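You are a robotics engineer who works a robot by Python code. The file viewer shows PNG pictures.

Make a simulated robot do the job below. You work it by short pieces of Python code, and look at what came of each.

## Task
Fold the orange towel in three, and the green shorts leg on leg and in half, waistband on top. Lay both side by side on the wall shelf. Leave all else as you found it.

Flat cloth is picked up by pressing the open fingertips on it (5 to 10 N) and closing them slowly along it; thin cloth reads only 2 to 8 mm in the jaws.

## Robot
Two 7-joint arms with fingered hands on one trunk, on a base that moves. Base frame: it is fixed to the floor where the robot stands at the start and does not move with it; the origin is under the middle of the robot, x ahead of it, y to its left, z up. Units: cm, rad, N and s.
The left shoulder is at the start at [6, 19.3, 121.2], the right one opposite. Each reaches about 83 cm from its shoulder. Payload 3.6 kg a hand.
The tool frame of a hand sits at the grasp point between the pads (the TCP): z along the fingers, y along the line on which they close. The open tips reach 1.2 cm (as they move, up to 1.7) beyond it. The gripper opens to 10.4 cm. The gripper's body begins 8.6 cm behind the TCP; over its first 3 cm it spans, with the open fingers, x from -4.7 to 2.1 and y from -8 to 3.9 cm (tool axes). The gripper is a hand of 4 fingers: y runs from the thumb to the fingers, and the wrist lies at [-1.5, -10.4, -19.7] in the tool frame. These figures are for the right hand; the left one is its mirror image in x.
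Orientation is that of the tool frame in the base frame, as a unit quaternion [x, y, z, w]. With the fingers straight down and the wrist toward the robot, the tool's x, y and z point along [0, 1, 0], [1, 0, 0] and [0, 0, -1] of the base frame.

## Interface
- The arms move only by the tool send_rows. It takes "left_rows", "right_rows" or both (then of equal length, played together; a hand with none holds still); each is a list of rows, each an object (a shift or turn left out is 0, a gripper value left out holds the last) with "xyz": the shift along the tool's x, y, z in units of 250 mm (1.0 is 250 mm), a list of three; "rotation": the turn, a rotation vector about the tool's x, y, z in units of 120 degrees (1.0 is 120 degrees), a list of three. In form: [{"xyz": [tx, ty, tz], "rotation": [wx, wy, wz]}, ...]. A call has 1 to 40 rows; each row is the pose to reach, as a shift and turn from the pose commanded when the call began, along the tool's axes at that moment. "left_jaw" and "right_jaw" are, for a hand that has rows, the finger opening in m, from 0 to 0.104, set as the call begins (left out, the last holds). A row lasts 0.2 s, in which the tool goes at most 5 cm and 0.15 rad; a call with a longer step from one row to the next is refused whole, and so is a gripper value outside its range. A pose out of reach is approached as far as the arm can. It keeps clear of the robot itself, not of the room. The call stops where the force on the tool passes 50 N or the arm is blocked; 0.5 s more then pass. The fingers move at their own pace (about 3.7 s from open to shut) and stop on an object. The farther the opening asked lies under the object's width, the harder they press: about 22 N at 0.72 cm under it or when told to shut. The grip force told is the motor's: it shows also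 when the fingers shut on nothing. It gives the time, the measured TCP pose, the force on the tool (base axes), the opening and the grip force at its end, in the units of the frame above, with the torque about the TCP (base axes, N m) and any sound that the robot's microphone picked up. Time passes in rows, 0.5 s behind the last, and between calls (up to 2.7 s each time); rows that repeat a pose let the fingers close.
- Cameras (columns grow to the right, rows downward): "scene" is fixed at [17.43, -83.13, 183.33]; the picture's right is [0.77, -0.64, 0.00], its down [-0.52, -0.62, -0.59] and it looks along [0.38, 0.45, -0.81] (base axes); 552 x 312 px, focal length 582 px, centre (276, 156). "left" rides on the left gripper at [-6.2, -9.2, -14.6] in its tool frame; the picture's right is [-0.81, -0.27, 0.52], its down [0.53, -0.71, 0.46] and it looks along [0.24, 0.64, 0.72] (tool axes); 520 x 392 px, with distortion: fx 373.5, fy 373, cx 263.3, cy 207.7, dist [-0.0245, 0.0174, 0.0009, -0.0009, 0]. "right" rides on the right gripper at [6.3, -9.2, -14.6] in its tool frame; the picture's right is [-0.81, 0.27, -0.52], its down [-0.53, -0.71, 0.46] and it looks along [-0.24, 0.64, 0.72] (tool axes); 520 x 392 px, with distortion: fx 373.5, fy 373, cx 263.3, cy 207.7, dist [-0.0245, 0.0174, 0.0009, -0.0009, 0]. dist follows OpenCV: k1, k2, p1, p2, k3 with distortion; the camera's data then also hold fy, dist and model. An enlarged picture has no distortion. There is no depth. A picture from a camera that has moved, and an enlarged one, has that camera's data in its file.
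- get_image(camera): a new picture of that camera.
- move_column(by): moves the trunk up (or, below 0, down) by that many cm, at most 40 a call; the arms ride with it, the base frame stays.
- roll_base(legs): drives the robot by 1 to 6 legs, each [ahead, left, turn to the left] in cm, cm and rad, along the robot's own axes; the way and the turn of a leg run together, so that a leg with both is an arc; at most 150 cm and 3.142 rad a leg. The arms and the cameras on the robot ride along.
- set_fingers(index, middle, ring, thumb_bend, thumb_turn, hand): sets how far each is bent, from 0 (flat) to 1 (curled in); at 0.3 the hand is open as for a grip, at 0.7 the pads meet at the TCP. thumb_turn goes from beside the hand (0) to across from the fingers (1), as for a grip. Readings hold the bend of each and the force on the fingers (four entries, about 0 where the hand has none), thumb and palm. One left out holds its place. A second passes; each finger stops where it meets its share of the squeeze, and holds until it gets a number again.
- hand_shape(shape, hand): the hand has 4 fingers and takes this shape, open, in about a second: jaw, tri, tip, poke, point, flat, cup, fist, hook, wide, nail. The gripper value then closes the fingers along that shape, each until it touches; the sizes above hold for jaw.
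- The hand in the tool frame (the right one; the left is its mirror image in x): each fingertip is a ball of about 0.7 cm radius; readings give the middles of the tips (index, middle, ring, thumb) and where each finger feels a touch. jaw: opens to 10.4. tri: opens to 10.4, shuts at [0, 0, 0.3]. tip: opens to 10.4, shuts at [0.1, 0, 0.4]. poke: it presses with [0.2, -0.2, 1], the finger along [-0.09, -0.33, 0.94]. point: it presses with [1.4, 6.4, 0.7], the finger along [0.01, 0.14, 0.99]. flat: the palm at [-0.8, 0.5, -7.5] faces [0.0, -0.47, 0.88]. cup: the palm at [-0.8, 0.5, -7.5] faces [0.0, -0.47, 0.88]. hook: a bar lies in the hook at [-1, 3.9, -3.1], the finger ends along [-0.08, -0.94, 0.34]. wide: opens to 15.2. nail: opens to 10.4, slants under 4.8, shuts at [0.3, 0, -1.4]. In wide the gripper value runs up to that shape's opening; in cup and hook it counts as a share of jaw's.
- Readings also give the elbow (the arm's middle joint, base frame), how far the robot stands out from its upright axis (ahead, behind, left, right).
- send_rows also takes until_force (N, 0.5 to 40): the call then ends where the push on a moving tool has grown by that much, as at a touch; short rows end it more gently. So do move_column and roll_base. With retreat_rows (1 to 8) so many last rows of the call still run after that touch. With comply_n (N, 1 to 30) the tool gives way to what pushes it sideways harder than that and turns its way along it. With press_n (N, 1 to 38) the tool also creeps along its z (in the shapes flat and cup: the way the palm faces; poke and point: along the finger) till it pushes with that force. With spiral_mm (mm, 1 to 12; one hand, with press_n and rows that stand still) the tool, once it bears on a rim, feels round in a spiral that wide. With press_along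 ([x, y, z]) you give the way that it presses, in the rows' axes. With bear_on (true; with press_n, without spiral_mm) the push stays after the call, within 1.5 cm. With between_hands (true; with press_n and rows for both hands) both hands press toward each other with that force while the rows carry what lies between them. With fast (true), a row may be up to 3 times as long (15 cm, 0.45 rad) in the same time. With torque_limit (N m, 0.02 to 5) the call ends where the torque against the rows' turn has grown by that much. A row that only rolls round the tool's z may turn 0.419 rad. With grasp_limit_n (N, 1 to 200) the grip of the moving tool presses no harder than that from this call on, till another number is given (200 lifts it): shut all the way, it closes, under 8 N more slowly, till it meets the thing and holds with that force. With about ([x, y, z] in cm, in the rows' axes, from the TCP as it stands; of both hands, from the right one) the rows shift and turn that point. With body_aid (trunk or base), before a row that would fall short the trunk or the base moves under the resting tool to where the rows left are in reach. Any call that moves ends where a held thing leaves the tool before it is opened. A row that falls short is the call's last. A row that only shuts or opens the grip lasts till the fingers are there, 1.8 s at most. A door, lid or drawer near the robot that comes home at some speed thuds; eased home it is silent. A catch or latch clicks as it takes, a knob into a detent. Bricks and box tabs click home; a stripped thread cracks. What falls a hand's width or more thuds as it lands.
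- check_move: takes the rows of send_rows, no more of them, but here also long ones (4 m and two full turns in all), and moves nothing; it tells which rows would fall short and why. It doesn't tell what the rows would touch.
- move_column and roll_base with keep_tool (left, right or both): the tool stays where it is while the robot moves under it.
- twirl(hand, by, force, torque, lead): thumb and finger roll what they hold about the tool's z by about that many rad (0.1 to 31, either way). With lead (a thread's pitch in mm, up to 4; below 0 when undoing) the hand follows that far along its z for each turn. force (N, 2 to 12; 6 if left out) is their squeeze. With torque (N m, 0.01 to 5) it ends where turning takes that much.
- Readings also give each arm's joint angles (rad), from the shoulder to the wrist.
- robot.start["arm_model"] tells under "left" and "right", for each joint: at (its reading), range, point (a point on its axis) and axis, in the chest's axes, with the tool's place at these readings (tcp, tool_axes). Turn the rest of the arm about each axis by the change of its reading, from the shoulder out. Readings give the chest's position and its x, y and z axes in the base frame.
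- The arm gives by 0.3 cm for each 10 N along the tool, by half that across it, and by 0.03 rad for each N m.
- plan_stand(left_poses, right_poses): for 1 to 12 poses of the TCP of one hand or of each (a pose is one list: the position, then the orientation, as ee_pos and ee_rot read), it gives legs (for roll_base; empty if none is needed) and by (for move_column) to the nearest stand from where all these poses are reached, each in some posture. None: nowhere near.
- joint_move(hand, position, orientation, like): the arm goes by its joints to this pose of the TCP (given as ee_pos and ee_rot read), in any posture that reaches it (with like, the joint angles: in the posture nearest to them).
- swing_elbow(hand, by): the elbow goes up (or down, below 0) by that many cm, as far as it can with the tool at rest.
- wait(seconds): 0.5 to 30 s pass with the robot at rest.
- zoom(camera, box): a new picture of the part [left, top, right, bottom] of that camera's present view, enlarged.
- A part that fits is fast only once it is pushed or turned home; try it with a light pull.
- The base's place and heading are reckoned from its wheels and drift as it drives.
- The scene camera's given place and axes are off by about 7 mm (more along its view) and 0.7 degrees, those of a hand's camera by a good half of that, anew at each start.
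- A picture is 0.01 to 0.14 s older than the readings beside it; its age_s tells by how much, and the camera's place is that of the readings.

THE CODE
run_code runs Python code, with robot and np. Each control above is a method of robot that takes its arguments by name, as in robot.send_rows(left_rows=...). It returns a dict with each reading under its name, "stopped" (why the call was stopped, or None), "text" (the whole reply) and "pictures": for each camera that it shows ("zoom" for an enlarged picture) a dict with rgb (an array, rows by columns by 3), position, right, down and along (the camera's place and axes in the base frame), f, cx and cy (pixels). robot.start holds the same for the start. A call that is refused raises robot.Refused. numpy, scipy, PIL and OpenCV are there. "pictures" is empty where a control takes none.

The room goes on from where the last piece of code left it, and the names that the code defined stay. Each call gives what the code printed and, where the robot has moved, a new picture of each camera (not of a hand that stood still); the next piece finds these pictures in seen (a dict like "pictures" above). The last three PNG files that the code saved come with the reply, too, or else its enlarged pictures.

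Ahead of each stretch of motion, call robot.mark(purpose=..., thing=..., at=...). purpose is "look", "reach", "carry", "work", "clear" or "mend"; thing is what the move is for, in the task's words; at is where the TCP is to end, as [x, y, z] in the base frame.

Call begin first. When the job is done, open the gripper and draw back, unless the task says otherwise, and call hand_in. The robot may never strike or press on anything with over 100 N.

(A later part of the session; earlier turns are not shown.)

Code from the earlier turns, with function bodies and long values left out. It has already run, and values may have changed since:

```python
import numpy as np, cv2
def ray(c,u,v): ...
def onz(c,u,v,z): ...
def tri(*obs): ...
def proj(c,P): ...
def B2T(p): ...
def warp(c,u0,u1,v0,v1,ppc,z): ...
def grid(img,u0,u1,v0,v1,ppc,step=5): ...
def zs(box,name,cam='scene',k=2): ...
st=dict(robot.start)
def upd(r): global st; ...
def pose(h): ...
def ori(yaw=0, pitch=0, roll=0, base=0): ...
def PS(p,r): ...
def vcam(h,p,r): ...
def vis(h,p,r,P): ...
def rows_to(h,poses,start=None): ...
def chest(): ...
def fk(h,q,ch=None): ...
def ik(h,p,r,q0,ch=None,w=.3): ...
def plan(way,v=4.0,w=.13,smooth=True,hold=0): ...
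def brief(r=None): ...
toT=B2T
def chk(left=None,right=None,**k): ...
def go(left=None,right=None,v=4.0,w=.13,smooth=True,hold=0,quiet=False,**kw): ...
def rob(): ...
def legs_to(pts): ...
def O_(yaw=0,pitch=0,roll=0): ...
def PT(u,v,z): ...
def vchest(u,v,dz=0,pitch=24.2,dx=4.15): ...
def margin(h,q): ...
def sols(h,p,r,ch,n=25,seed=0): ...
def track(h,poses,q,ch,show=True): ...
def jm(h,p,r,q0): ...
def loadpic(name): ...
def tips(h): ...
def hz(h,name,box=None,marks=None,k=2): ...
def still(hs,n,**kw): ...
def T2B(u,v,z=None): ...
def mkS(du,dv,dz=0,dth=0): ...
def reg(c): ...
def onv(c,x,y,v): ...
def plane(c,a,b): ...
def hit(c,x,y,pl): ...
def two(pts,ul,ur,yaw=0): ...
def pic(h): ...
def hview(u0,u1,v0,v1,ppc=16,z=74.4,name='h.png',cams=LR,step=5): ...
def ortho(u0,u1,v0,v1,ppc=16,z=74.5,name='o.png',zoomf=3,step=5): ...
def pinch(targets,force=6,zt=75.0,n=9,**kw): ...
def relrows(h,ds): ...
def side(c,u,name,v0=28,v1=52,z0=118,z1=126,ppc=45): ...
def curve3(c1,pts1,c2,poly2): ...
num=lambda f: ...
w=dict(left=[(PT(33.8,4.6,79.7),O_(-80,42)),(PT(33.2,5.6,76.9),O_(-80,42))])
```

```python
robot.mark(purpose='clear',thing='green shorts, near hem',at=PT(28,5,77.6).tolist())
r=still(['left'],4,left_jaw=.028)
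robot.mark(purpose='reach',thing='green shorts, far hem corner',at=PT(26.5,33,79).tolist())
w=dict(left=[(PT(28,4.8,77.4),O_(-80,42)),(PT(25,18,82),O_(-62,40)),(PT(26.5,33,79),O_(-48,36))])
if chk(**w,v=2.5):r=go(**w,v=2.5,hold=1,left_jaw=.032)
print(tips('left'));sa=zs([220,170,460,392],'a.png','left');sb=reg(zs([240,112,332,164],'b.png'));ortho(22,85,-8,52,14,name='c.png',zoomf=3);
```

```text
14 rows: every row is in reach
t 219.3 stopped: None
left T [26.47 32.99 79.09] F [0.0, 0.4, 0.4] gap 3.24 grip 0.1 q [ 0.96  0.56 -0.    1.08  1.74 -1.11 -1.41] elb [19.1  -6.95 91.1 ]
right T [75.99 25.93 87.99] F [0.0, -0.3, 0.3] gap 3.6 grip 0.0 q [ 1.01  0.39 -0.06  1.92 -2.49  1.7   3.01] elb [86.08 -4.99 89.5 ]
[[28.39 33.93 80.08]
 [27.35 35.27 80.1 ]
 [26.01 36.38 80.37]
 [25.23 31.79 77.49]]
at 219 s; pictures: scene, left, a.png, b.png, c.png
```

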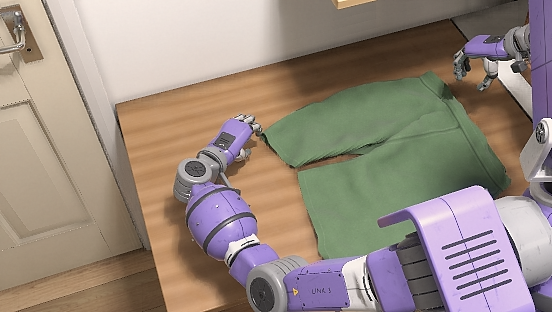

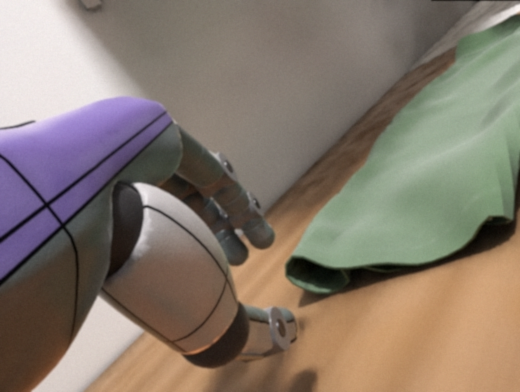

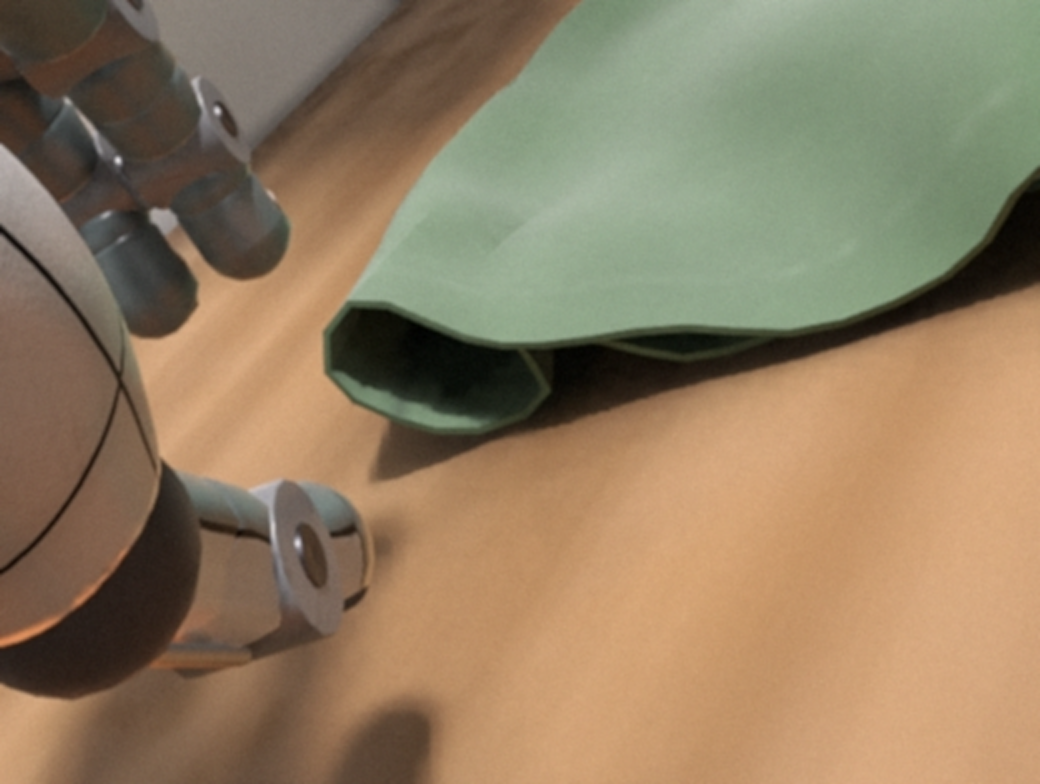

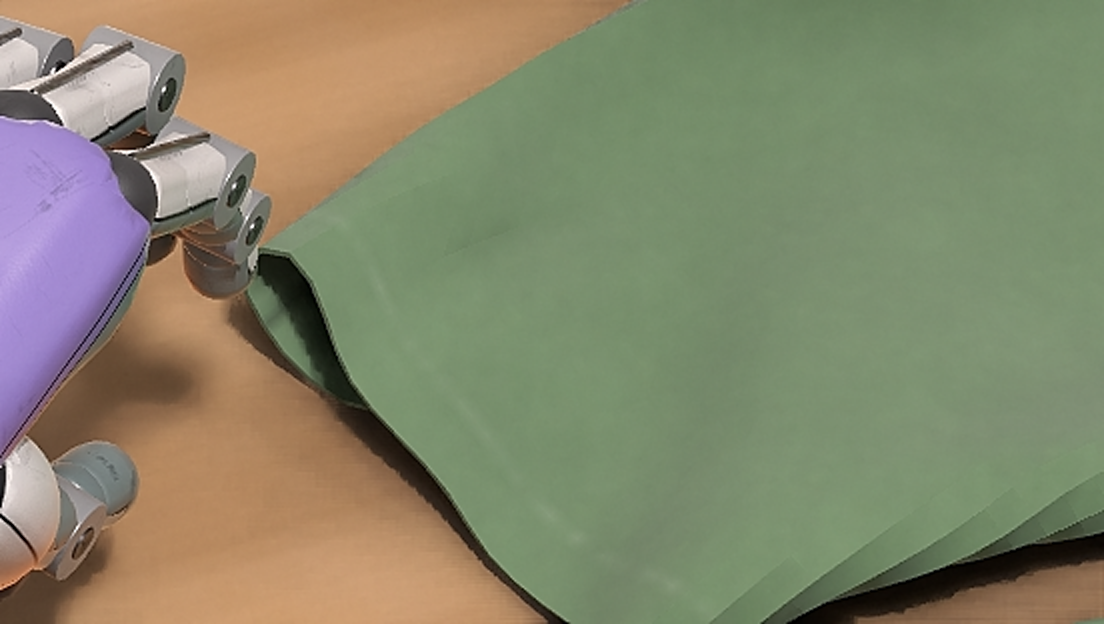

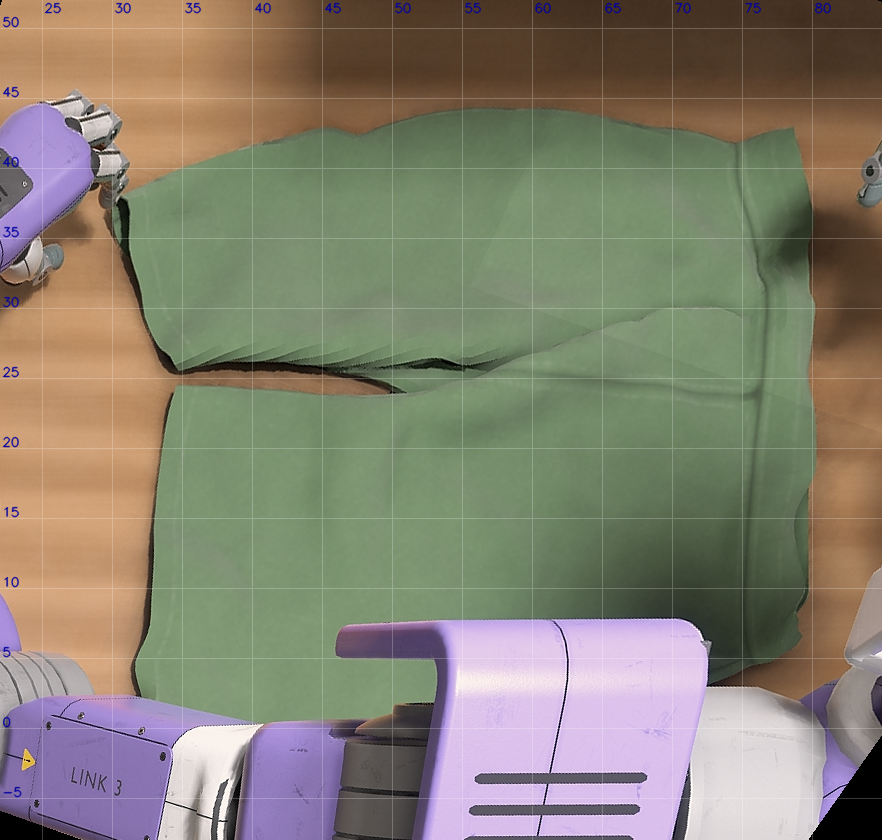

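```python
print('top',curve3(sa,[(355,303),(388,305),(440,330),(500,343)],sb,[(262,250),(288,255),(312,290),(335,355),(365,400)]))
print('bot',curve3(sa,[(327,365),(385,415),(460,432),(520,420)],sb,[(250,270),(250,295),(275,345),(320,392),(365,408)]))
q0=np.array(st['right_joint angles'])
for tgt,o,ql in[(PT(76,14,92),O_(10),[1.2,.7,-1.0,2.2,.7,-1.5,1.0]),(PT(76,30,84),O_(5),[1.1,.4,-.7,1.7,.5,-1.3,.6])]:
    q,e=ik('right',tgt,o,np.array(ql),w=.1);print(q.round(2),e)
    for s in np.linspace(0,1,7):
        a,b,pts=fk('right',q0+(q-q0)*s);print('  tcp',toT(a).round(0),'elb',toT(pts[3]).round(0),'wr',toT(pts[5]).round(0))
chk(right=[(PT(76.3,40.3,78),O_(3)),(PT(76.3,40.3,75.3),O_(3)),(PT(76.5,24,91),O_(10,25)),(PT(77,7,78),O_(15,40))])
```

```text
top [(array([30.22, 35.34, 77.6 ]), 0.0), (array([30.49, 34.9 , 77.3 ]), 0.0), (array([30.7 , 34.34, 76.5 ]), 0.0), (array([30.82, 33.43, 76.1 ]), 0.0)]
bot [(array([29.51, 35.82, 77.  ]), 0.16), (array([29.85, 36.05, 75.5 ]), 0.0), (array([30.23, 35.02, 74.7 ]), 0.0), (array([30.71, 34.02, 74.5 ]), 0.0)]
[ 1.26  1.25 -0.74  2.47  0.92 -1.37  0.93] 0.0006710348711944391
  tcp [76. 26. 88.] elb [86. -5. 90.] wr [ 82.  17. 108.]
  tcp [65. 27. 99.] elb [90. -5. 92.] wr [ 81.  15. 110.]
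  tcp [ 59.  22. 111.] elb [93. -5. 94.] wr [ 80.  14. 112.]
  tcp [ 60.  21. 120.] elb [96. -6. 97.] wr [ 79.  11. 113.]
  tcp [ 65.  25. 119.] elb [ 99.  -7. 100.] wr [ 79.   9. 113.]
  tcp [ 69.  26. 106.] elb [101.  -9. 103.] wr [ 79.   7. 112.]
  tcp [76. 14. 92.] elb [103. -11. 107.] wr [ 79.   4. 112.]
[ 1.16  0.67 -0.55  1.79  0.6  -1.38  0.5 ] 0.00018108048111563677
  tcp [76. 26. 88.] elb [86. -5. 90.] wr [ 82.  17. 108.]
  tcp [65. 29. 96.] elb [87. -5. 90.] wr [ 81.  18. 108.]
  tcp [ 61.  30. 108.] elb [88. -4. 91.] wr [ 80.  18. 107.]
  tcp [ 65.  34. 115.] elb [89. -4. 92.] wr [ 79.  19. 106.]
  tcp [ 73.  40. 111.] elb [90. -4. 93.] wr [ 79.  19. 106.]
  tcp [76. 40. 97.] elb [91. -4. 94.] wr [ 78.  20. 105.]
  tcp [76. 30. 84.] elb [92. -4. 95.] wr [ 78.  20. 104.]
19 rows: right hand would fall short: row 5, 6, 7, 8, 9 (row 5: joint 5, 7 at its end (1 is at the shoulder); short by 2.6 cm and 0.087 rad; another posture of the arm reaches the last pose; with body_aid the robot looks for a place from which the rows are in reach)
at 219 s; pictures: scene
```

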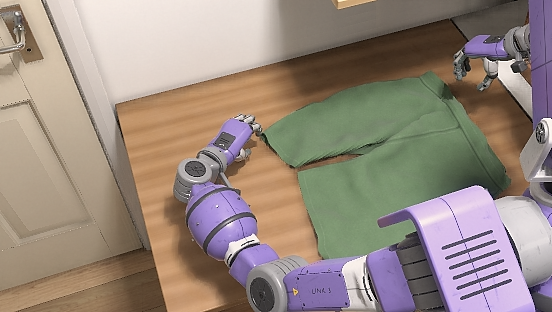

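```python
def handpts(h,q):
    a,b,pts=fk(h,q);s=1 if h=='right' else -1
    loc=np.array([[0,0,1],[0,4,0],[0,-4,0],[-4.7*s,5,-3],[2*s,5,-5],[0,-8,-9],[6.3*s,-9.2,-14.6],[0,4,-12]])
    return np.array([toT(a+b.apply(x)) for x in loc]),pts
def scan(h,qa,qb,n=15):
    zmax=0;zmin=999;umax=0;dev=0;A=fk(h,qa)[0];B=fk(h,qb)[0];d=(B-A)/max(np.linalg.norm(B-A),1e-6);L=0;pp=A
    for s in np.linspace(0,1,n):
        q=qa+(qb-qa)*s;P,pts=handpts(h,q);m=P[:,1]>21
        if m.any():zmax=max(zmax,P[m,2].max())
        zmin=min(zmin,P[:,2].min());umax=max(umax,P[:,0].max());t=fk(h,q)[0];L+=np.linalg.norm(t-pp);pp=t
        dev=max(dev,np.linalg.norm((t-A)-((t-A)@d)*d))
    return dict(zmax=round(zmax),zmin=round(zmin),umax=round(umax),dev=round(dev),L=round(L))
qh,e=ik('right',PT(76.3,38,82),O_(3),np.array([1.4,.5,-1.1,1.3,.5,-1.1,.9]),w=.1);print(qh.round(2))
for p,o in[(PT(70,24,86),O_(45,40)),(PT(72,24,85),O_(40,35)),(PT(72,26,84),O_(30,45)),(PT(72,22,84),O_(55,25))]:
    q=q0.copy()
    for pp,rr_ in plan({'right':[(p,o)]},2,.1)['right']:q,e=ik('right',pp,rr_,q,w=.3)
    print(toT(p),q.round(2),round(e,2),scan('right',q,qh),toT(fk('right',q)[2][3]))
```

```text
[ 1.53  0.66 -1.01  1.37  0.76 -1.09  0.58]
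[70. 24. 86.] [ 0.59  0.22  0.21  1.95 -1.89  1.13  2.25] 0.0 {'zmax': 112, 'zmin': 81, 'umax': 81, 'dev': 24, 'L': 59} [ 81.59 -16.16  83.72]
[72. 24. 85.] [ 0.57  0.25  0.21  1.99 -2.01  1.12  2.37] 0.0 {'zmax': 112, 'zmin': 81, 'umax': 81, 'dev': 25, 'L': 60} [ 82.63 -16.72  83.92]
[72. 26. 84.] [ 0.48  0.2   0.17  1.95 -1.98  0.78  2.27] 0.0 {'zmax': 108, 'zmin': 81, 'umax': 81, 'dev': 20, 'L': 49} [ 80.92 -19.56  83.23]
[72. 22. 84.] [ 0.7   0.34  0.17  1.89 -1.93  1.4   2.3 ] 0.0 {'zmax': 113, 'zmin': 81, 'umax': 81, 'dev': 27, 'L': 66} [ 84.99 -13.19  85.41]
at 219 s; pictures: none, as the robot has not moved
```

```python
for p,o in[(PT(75,30,86),O_(15,55)),(PT(75,30,86),O_(15,65)),(PT(76,32,87),O_(10,72)),(PT(76,33,84),O_(10,60)),(PT(74,30,88),O_(20,75))]:
    q=q0.copy()
    for pp,rr_ in plan({'right':[(p,o)]},2,.1)['right']:q,e=ik('right',pp,rr_,q,w=.3)
    print(toT(p),q.round(2),round(e,2),scan('right',q,qh),toT(fk('right',q)[2][3]),toT(fk('right',q)[2][5]))
    chk(right=[(p,o)])
```

```text
[75. 30. 86.] [ 0.48  0.29  0.02  1.9  -2.14  0.3   2.47] 0.01 {'zmax': 104, 'zmin': 81, 'umax': 81, 'dev': 15, 'L': 36} [ 83.31 -19.51  83.86] [82.18  8.99 88.77]
8 rows: every row is in reach
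[75. 30. 86.] [ 0.48  0.05  0.21  1.78 -1.4   0.45  1.55] 0.01 {'zmax': 104, 'zmin': 81, 'umax': 81, 'dev': 15, 'L': 37} [ 76.43 -19.42  82.59] [82.21  8.85 84.89]
9 rows: every row is in reach
[76. 32. 87.] [ 0.57  0.53 -0.32  1.68 -2.25 -0.39  2.74] 0.0 {'zmax': 98, 'zmin': 81, 'umax': 87, 'dev': 9, 'L': 25} [ 89.09 -17.07  86.5 ] [81.3  10.6  83.17]
10 rows: every row is in reach
[76. 33. 84.] [ 0.55  0.39 -0.15  1.71 -2.25 -0.04  2.64] 0.01 {'zmax': 101, 'zmin': 81, 'umax': 83, 'dev': 10, 'L': 28} [ 85.75 -17.32  84.9 ] [81.35 11.29 84.82]
9 rows: every row is in reach
[74. 30. 88.] [ 0.57 -0.1   0.37  1.68 -1.23  0.76  1.31] 0.0 {'zmax': 107, 'zmin': 81, 'umax': 81, 'dev': 19, 'L': 45} [ 72.25 -16.87  82.79] [82.85 10.06 83.02]
11 rows: every row is in reach
at 219 s; pictures: scene
```

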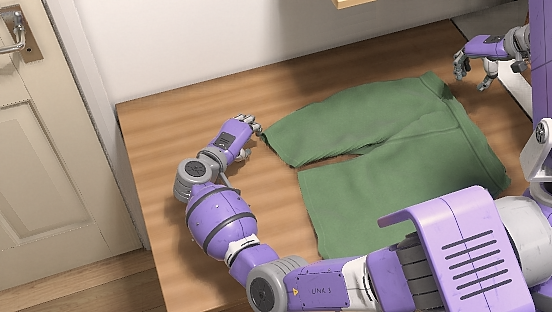

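```python
robot.mark(purpose='reach',thing='green shorts, far hem corner and far waist corner',at=PT(32.9,36.9,77.7).tolist())
w=dict(left=[(PT(29.6,35.6,77.7),O_(-50,36)),(PT(32.9,36.8,77.7),O_(-52,36))],right=[(PT(76,29,88.3),O_(17,29)),(PT(76,32,88.5),O_(10,58))])
if chk(**w,v=.8,w=.12):r=go(**w,v=.8,w=.12,hold=1)
print(tips('left'));sa=zs([200,170,440,392],'a.png','left');sb=reg(zs([240,112,332,164],'b.png'))
q=np.array(st['right_joint angles']);print(scan('right',q,qh))
```

```text
10 rows: every row is in reach
t 221.6 stopped: None
left T [32.95 36.84 77.69] F [0.1, 0.6, 0.6] gap 3.24 grip 0.0 q [ 1.14  0.43 -0.1   0.86  1.69 -1.11 -1.5 ] elb [23.02 -1.98 92.3 ]
right T [76.1  32.11 88.5 ] F [-0.6, -0.2, 0.5] gap 3.6 grip 0.1 q [ 0.54  0.18  0.09  1.88 -2.22  0.31  2.45] elb [ 79.92 -17.72  83.3 ]
[[34.93 37.63 78.68]
 [34.   39.04 78.69]
 [32.74 40.26 78.95]
 [31.62 35.73 76.09]]
{'zmax': 107, 'zmin': 81, 'umax': 81, 'dev': 16, 'L': 40}
at 222 s; pictures: scene, right, left, a.png, b.png
```

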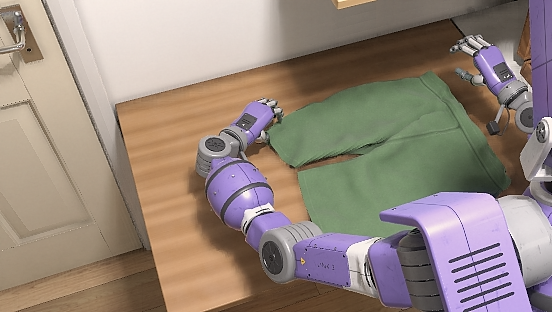

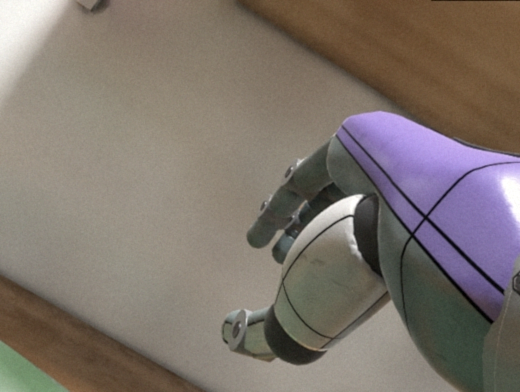

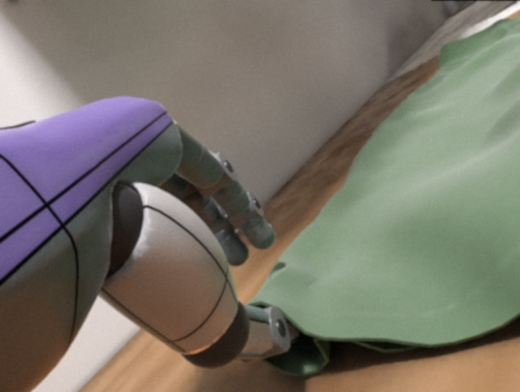

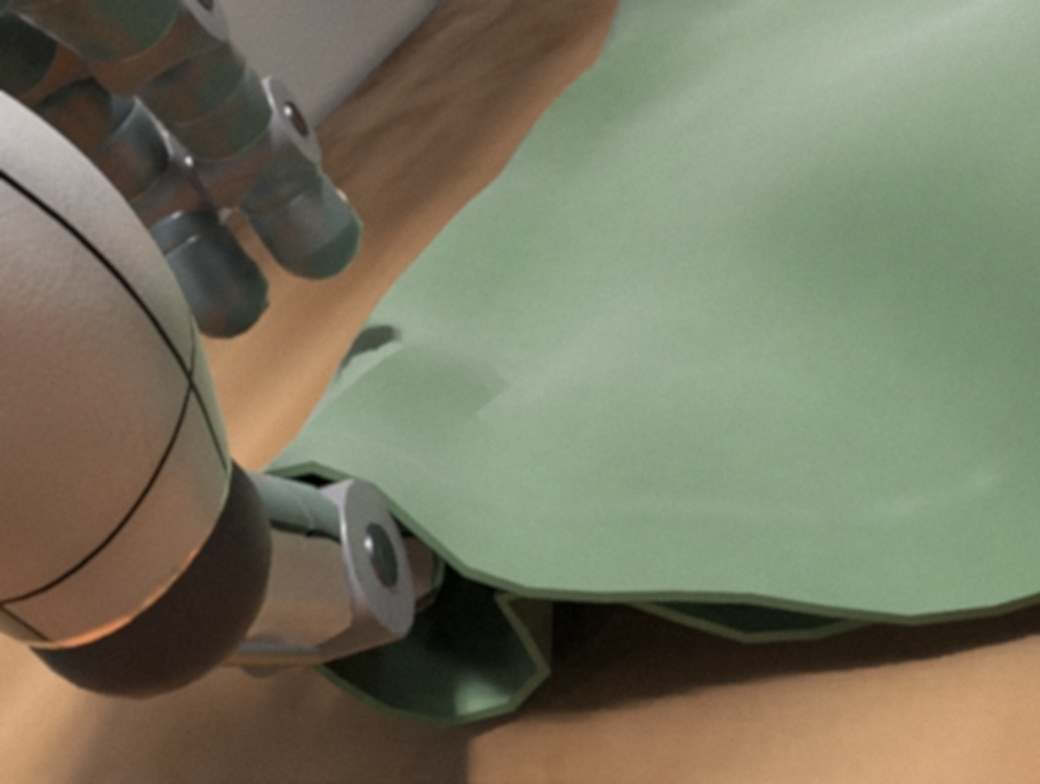

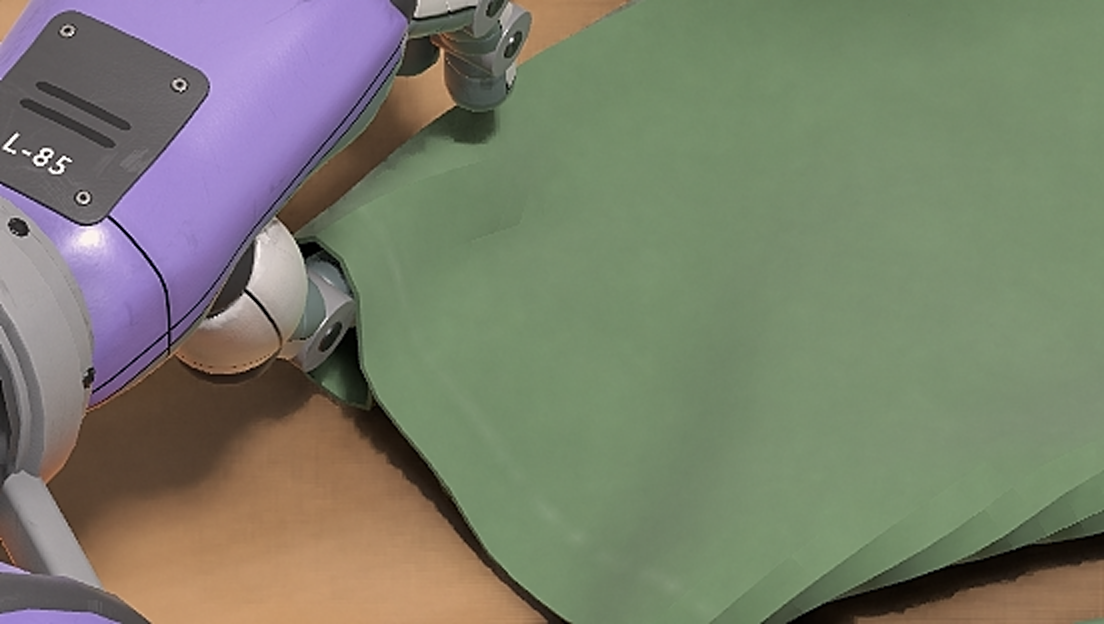

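```python
r=go(left=[(PT(33.6,37.1,77.6),O_(-52,36))],v=.5,quiet=True)
r=still(['left'],9,left_jaw=0);brief(r)
robot.mark(purpose='reach',thing='green shorts, far waist corner',at=PT(76.3,38,82).tolist())
r=upd(robot.joint_move(hand='right',position=PT(76.3,38,82).tolist(),orientation=O_(3).as_quat().tolist(),like=qh.tolist()));brief(r)
hview(60,90,25,50,20,z=75,name='a.png',cams=('right',));zs([130,170,370,392],'b.png','right');
```

```text
t 226.1 stopped: None
left T [33.57 37.04 77.56] F [-0.1, 0.7, 0.6] gap 0.0 grip 22.4 q [ 1.14  0.42 -0.11  0.87  1.67 -1.1  -1.5 ] elb [23.3  -1.87 92.2 ]
right T [76.04 32.09 88.52] F [-0.5, -0.3, 0.8] gap 3.6 grip 0.0 q [ 0.54  0.18  0.09  1.88 -2.23  0.32  2.46] elb [ 80.01 -17.68  83.3 ]
t 230.2 stopped: None
left T [33.58 37.04 77.56] F [0.0, 0.7, 0.6] gap 0.0 grip 21.9 q [ 1.14  0.42 -0.11  0.88  1.67 -1.1  -1.5 ] elb [23.3  -1.87 92.1 ]
right T [76.26 37.97 81.99] F [0.1, -0.1, 0.3] gap 3.6 grip 0.1 q [ 1.5   0.65 -0.97  1.38  0.74 -1.11  0.57] elb [ 91.27   1.73 100.3 ]
at 230 s; pictures: scene, right, left, a.png, b.png
```

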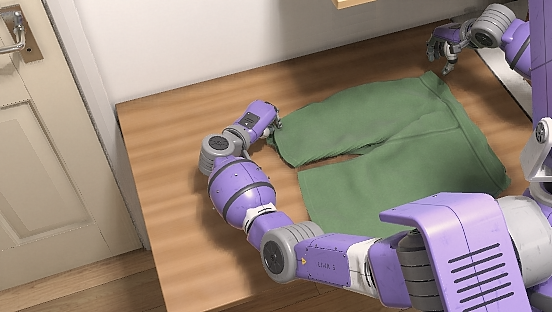

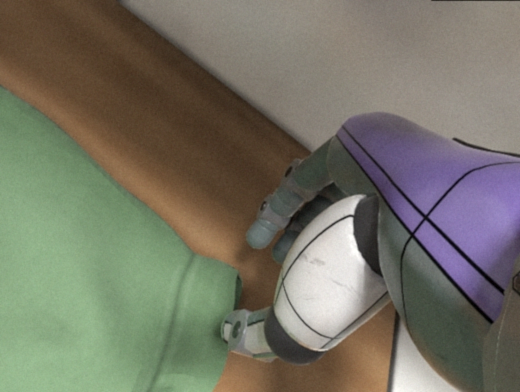

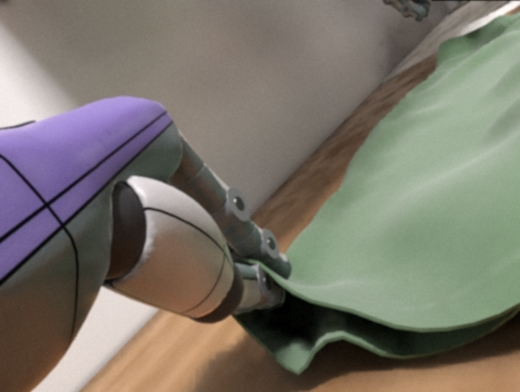

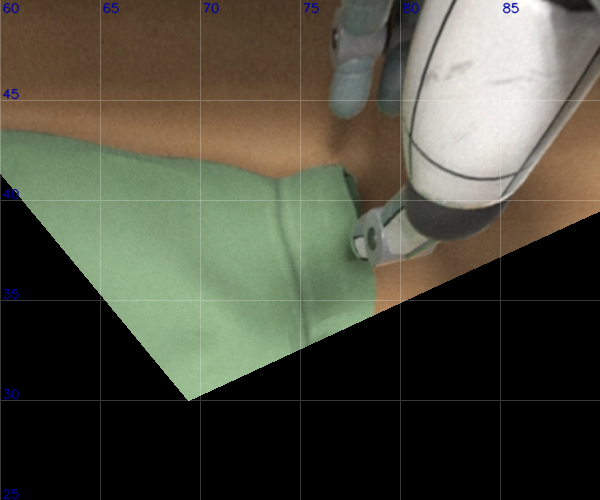

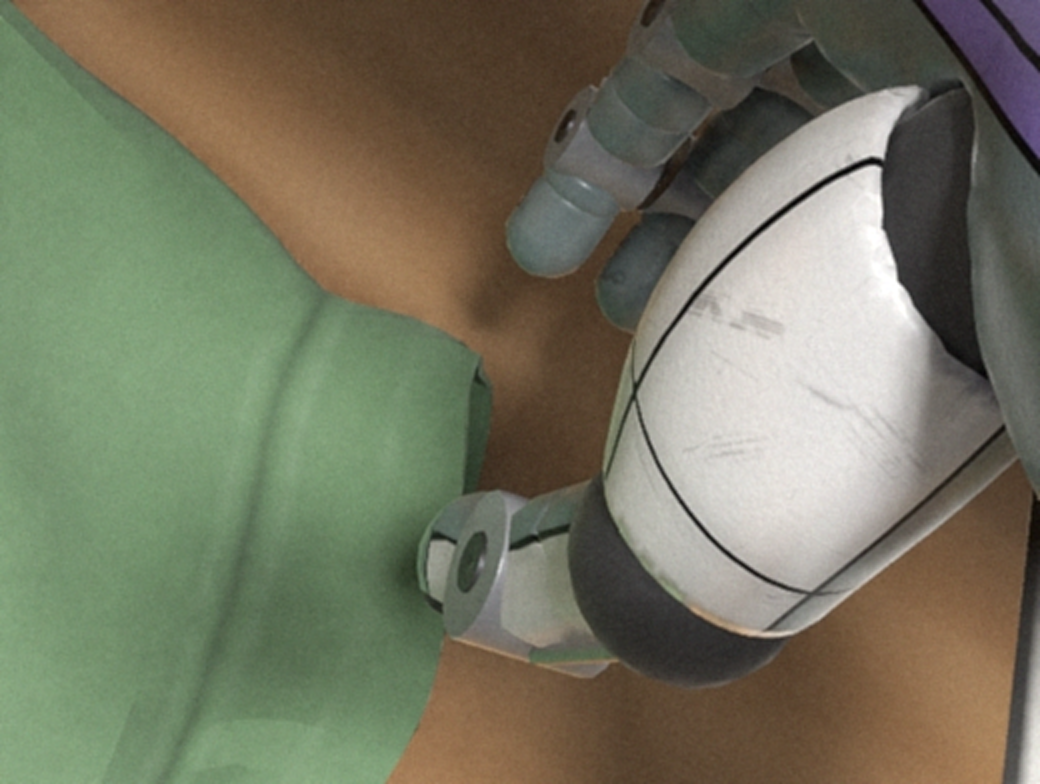

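```python
robot.mark(purpose='reach',thing='green shorts, far waist corner',at=PT(75.5,39.7,75.4).tolist())
r=go(right=[(PT(75.5,39.7,78.5),O_(8,-2)),(PT(75.5,39.7,76.0),O_(8,-2))],v=1.3,right_jaw=.032,quiet=True)
r=still(['right'],7,press_n=6);brief(r);print(tips('right'))
zs([130,170,370,392],'a.png','right')
r=still(['right'],9,press_n=6,right_jaw=0);brief(r)
zs([130,170,370,392],'b.png','right');
```

```text
t 233.6 stopped: None
left T [33.58 37.01 77.57] F [0.1, 0.4, 0.5] gap 0.0 grip 21.6 q [ 1.14  0.42 -0.11  0.87  1.67 -1.1  -1.5 ] elb [23.3  -1.87 92.1 ]
right T [75.46 39.73 75.28] F [0.2, -0.6, 5.0] gap 3.44 grip 6.0 q [ 1.48  0.52 -0.98  1.07  0.81 -0.93  0.34] elb [87.56  3.13 98.6 ]
[[74.53 41.79 74.81]
 [76.2  42.17 74.78]
 [77.95 42.31 75.17]
 [75.71 37.33 75.21]]
t 235.6 stopped: None
left T [33.57 37.   77.58] F [0.1, 0.7, 0.6] gap 0.0 grip 22.5 q [ 1.14  0.42 -0.11  0.88  1.67 -1.1  -1.5 ] elb [23.3  -1.87 92.1 ]
right T [75.45 39.71 75.23] F [0.3, 0.2, 5.5] gap 1.08 grip 21.9 q [ 1.47  0.52 -0.98  1.08  0.8  -0.92  0.34] elb [87.59  3.04 98.5 ]
at 236 s; pictures: scene, right, a.png, b.png
```

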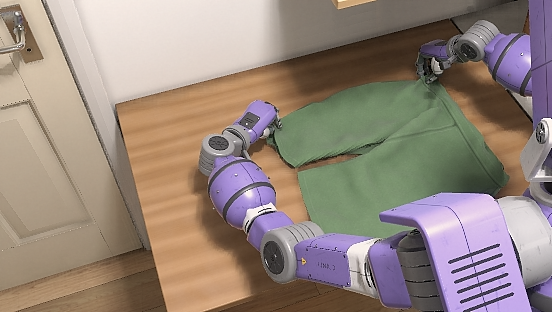

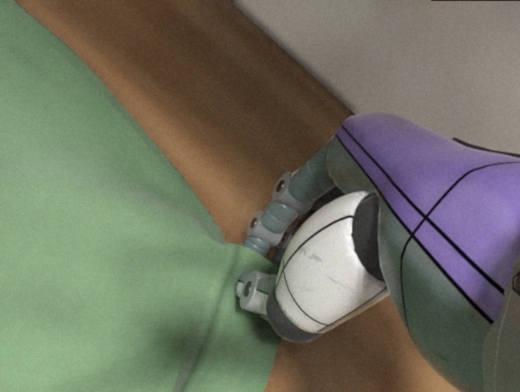

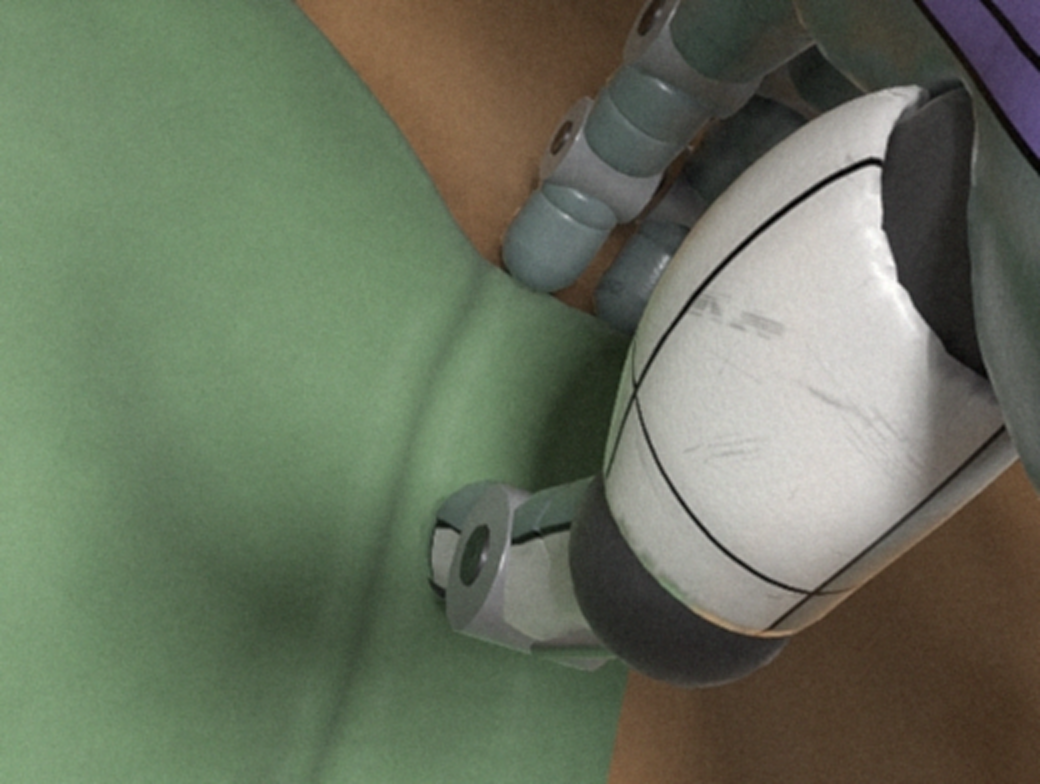

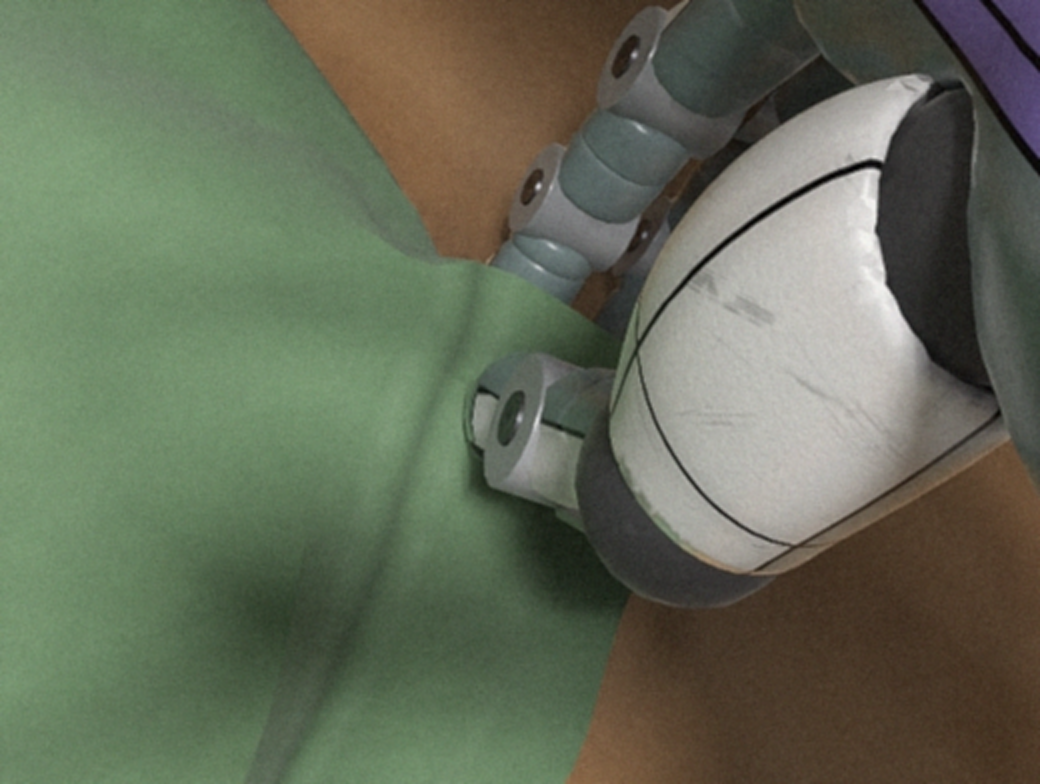

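```python
wa=dict(left=[(PT(33.4,36,86),O_(-54,36)),(PT(33.4,32,96),O_(-58,36)),(PT(33.8,25.5,102),O_(-62,36))],
        right=[(PT(75.5,38,81),O_(8,6)),(PT(75.6,32.5,88),O_(8,14)),(PT(75.7,25,91.7),O_(8,20))])
wb=dict(left=[(PT(34,12,90.5),O_(-72,37)),(PT(34.3,0,78.5),O_(-82,38))],right=[(PT(76.2,15,85.5),O_(14,30)),(PT(76.5,7.3,78.3),O_(20,40))])
ok=chk(left=wa['left']+wb['left'],right=wa['right']+wb['right'],v=2)
robot.mark(purpose='work',thing='green shorts: fold leg on leg',at=wb['left'][-1][0].tolist())
if ok:r=go(**wa,v=2,hold=1)
zs([230,30,530,270],'a.png');
```

```text
32 rows: every row is in reach
t 239.3 stopped: None
left T [ 33.85  25.6  101.95] F [0.8, 0.5, -0.4] gap 0.0 grip 21.8 q [ 1.06  0.79 -0.02  1.74  1.79 -1.26 -0.74] elb [13.6  -7.06 96.4 ]
right T [75.71 25.02 91.4 ] F [-0.7, 0.2, 0.0] gap 0.64 grip 21.8 q [ 1.16  1.1  -0.77  2.25  0.48 -1.08  0.94] elb [101.21  -9.84 102.4 ]
at 240 s; pictures: scene, right, left, a.png
```

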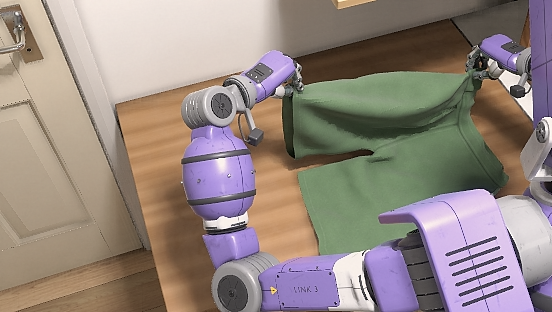

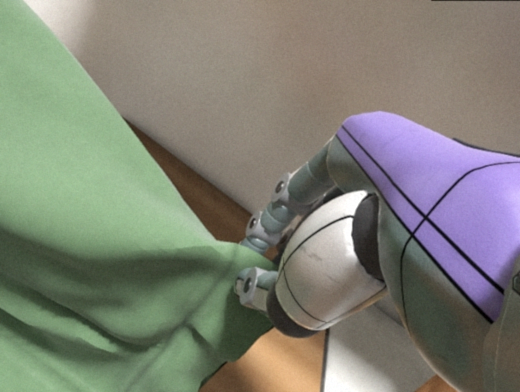

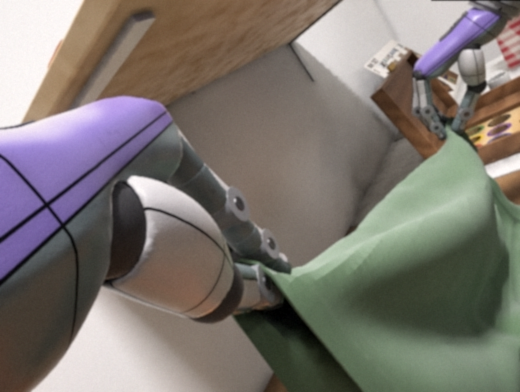

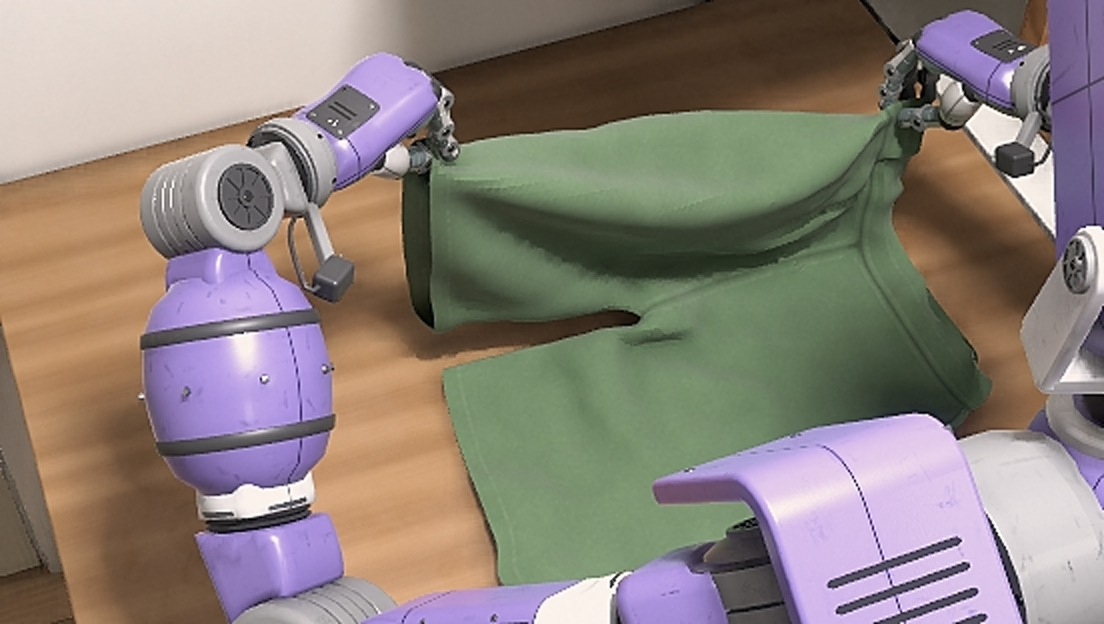

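```python
if chk(**wb,v=1.8):r=go(**wb,v=1.8,hold=1)
ortho(22,85,-8,40,14,z=75,name='a.png',zoomf=3);
```

```text
20 rows: every row is in reach
t 245.1 stopped: None
left T [34.28 -0.13 78.55] F [0.6, 1.1, 0.4] gap 0.0 grip 22.3 q [ 0.06  0.56  0.35  1.92  1.95 -1.53 -1.55] elb [ 18.27 -30.07  89.6 ]
right T [76.44  7.36 78.29] F [-0.4, 0.3, 0.4] gap 0.64 grip 21.9 q [ 0.22  1.37 -0.87  2.27 -1.39 -0.83  2.21] elb [104.41 -21.67 105.5 ]
at 245 s; pictures: scene, right, left, a.png
```

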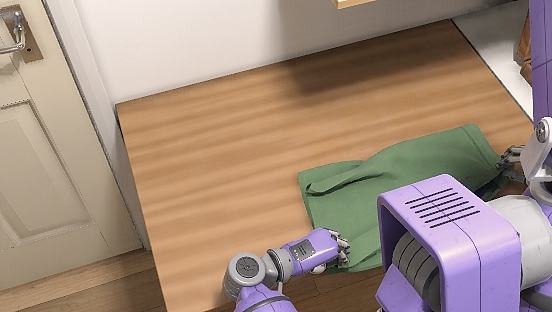

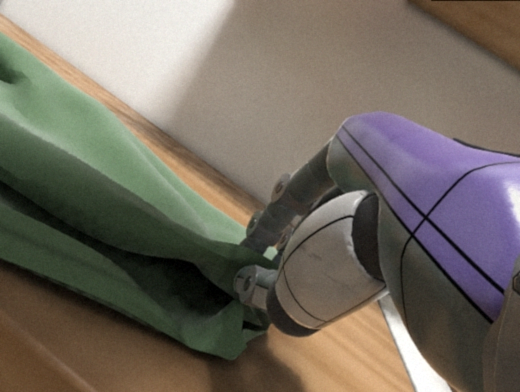

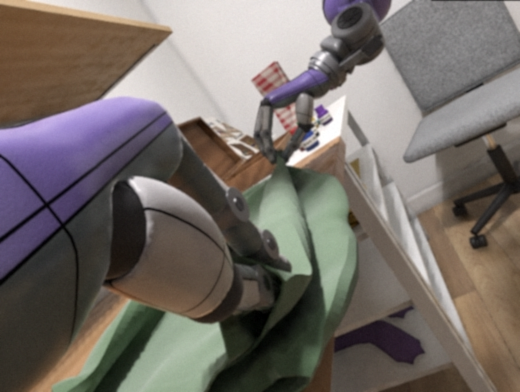

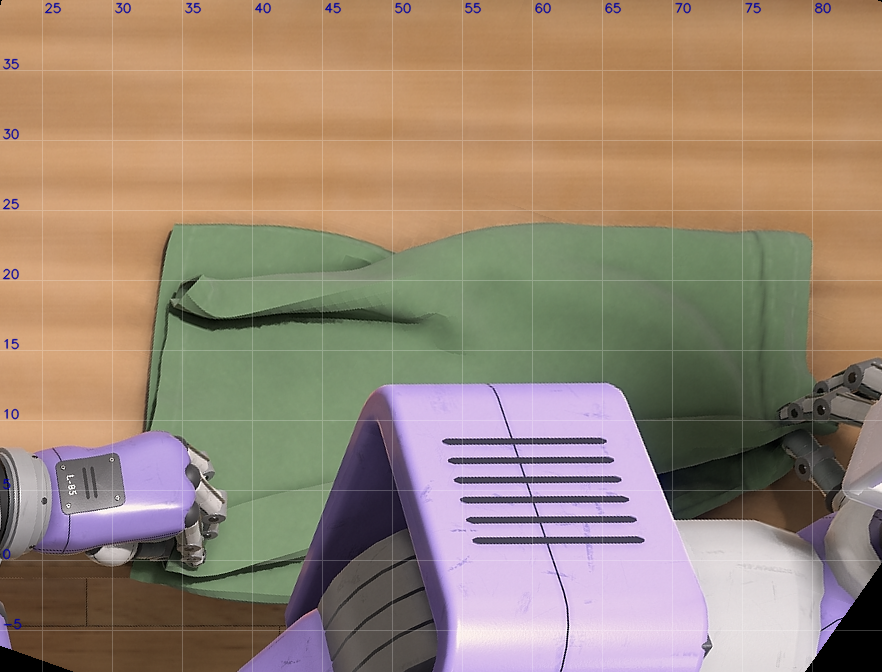

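```python
sb=reg(zs([290,148,390,205],'a.png'));zs([0,60,300,380],'b.png','right');zs([200,140,400,392],'c.png','left');
```

```text
at 245 s; pictures: a.png, b.png, c.png
```

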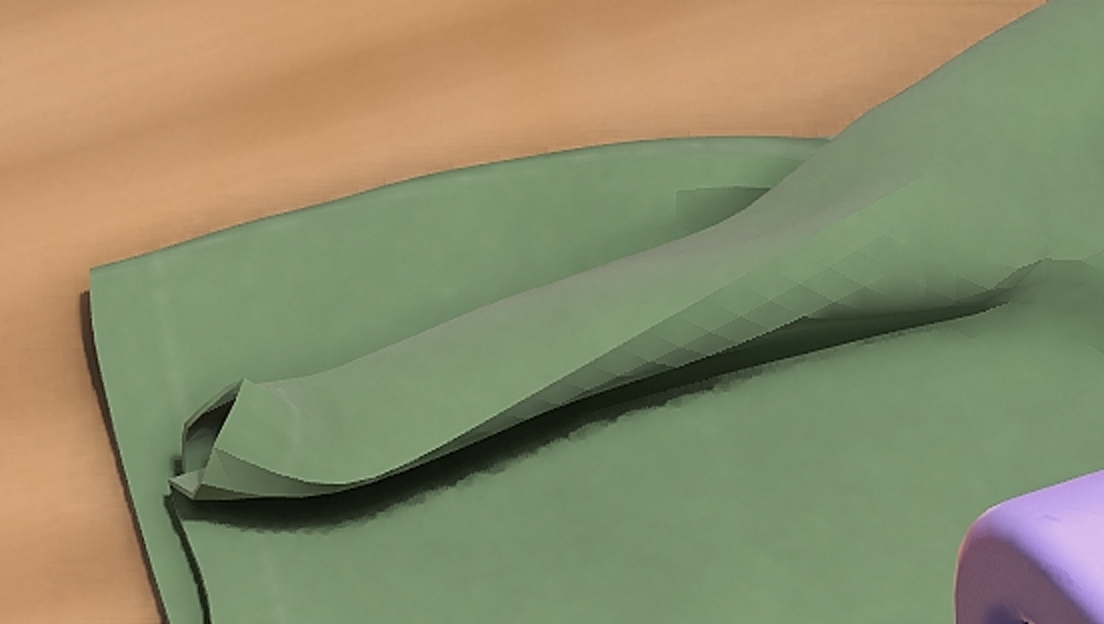

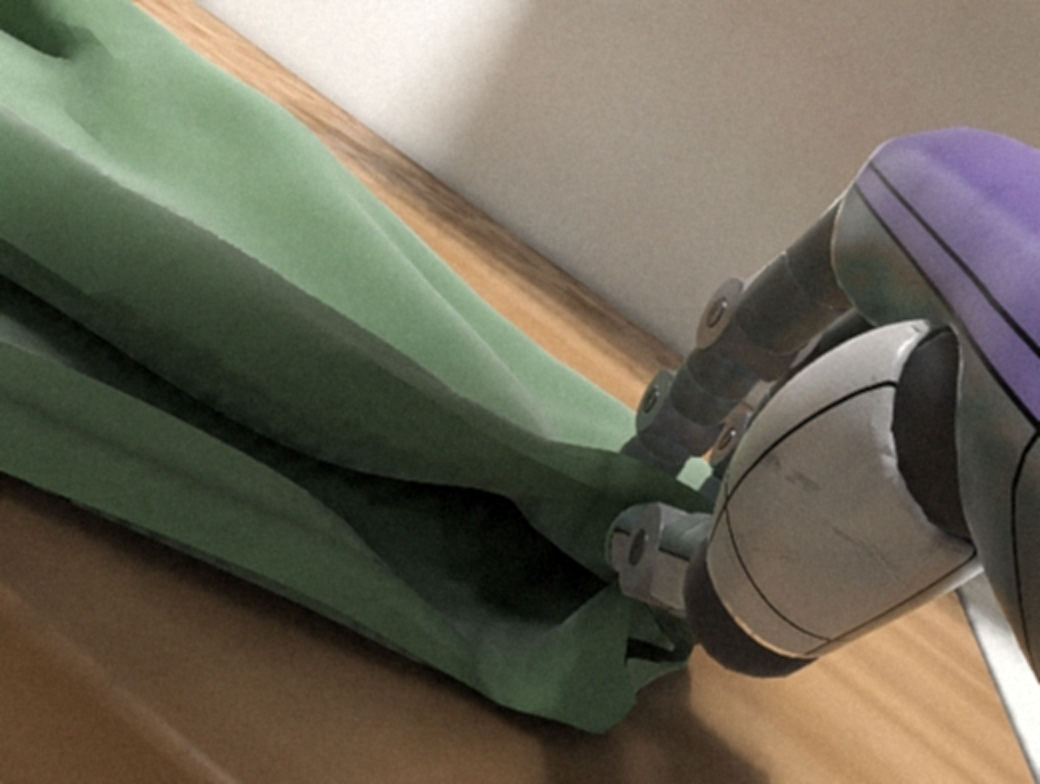

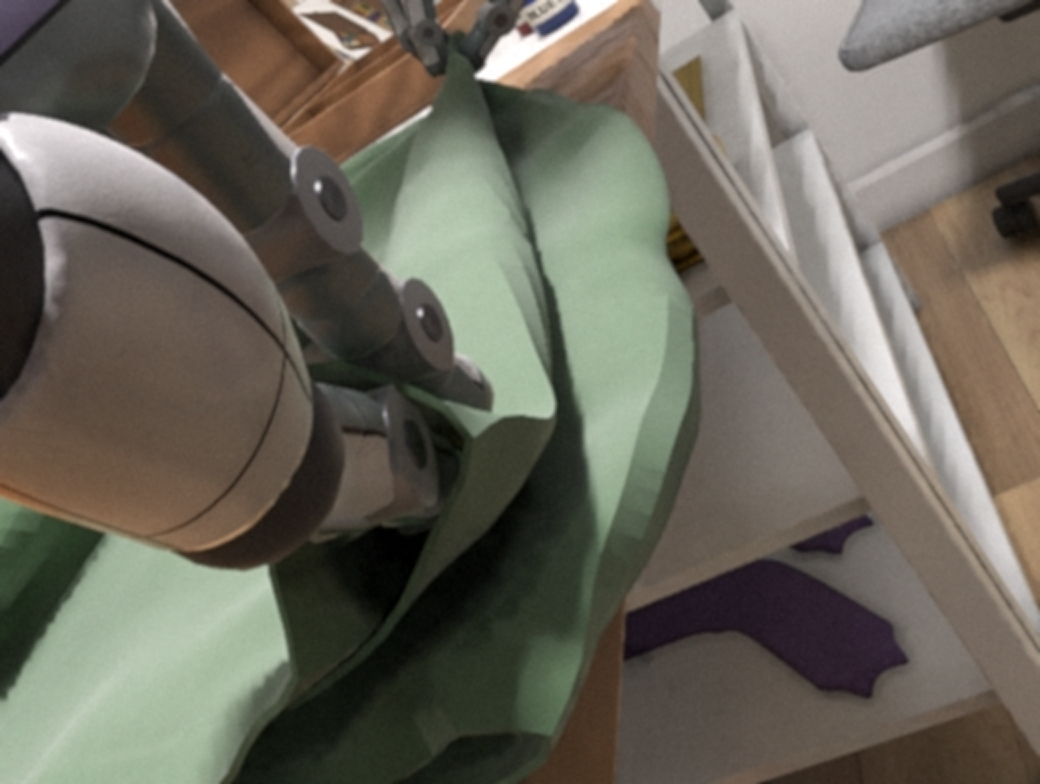

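```python
robot.mark(purpose='clear',thing='green shorts',at=PT(27,1,80).tolist())
r=go(left=[(PT(34.4,-0.4,77.8),O_(-82,38))],right=[(PT(76.4,6.6,78.1),O_(20,42))],v=.2,left_jaw=.022,right_jaw=.022,quiet=True)
w=dict(left=[(PT(29.5,-1,78),O_(-82,38)),(PT(27,4,83),O_(-65,25)),(PT(27,10,88),O_(-45,5))],right=[(PT(77,2.6,77.8),O_(24,42)),(PT(80,2.5,82),O_(40,32)),(PT(81,8,88),O_(55,10))])
if chk(**w,v=1.6):r=go(**w,v=1.6,hold=1)
ortho(22,85,-8,40,14,z=75,name='a.png',zoomf=3);
```

```text
13 rows: right hand would fall short: row 12, 13 (row 12: joint 2, 7 at its end (1 is at the shoulder); short by 0.8 cm and 0.035 rad; another posture of the arm reaches the last pose; with body_aid the robot looks for a place from which the rows are in reach)
at 247 s; pictures: scene, right, left, a.png
```

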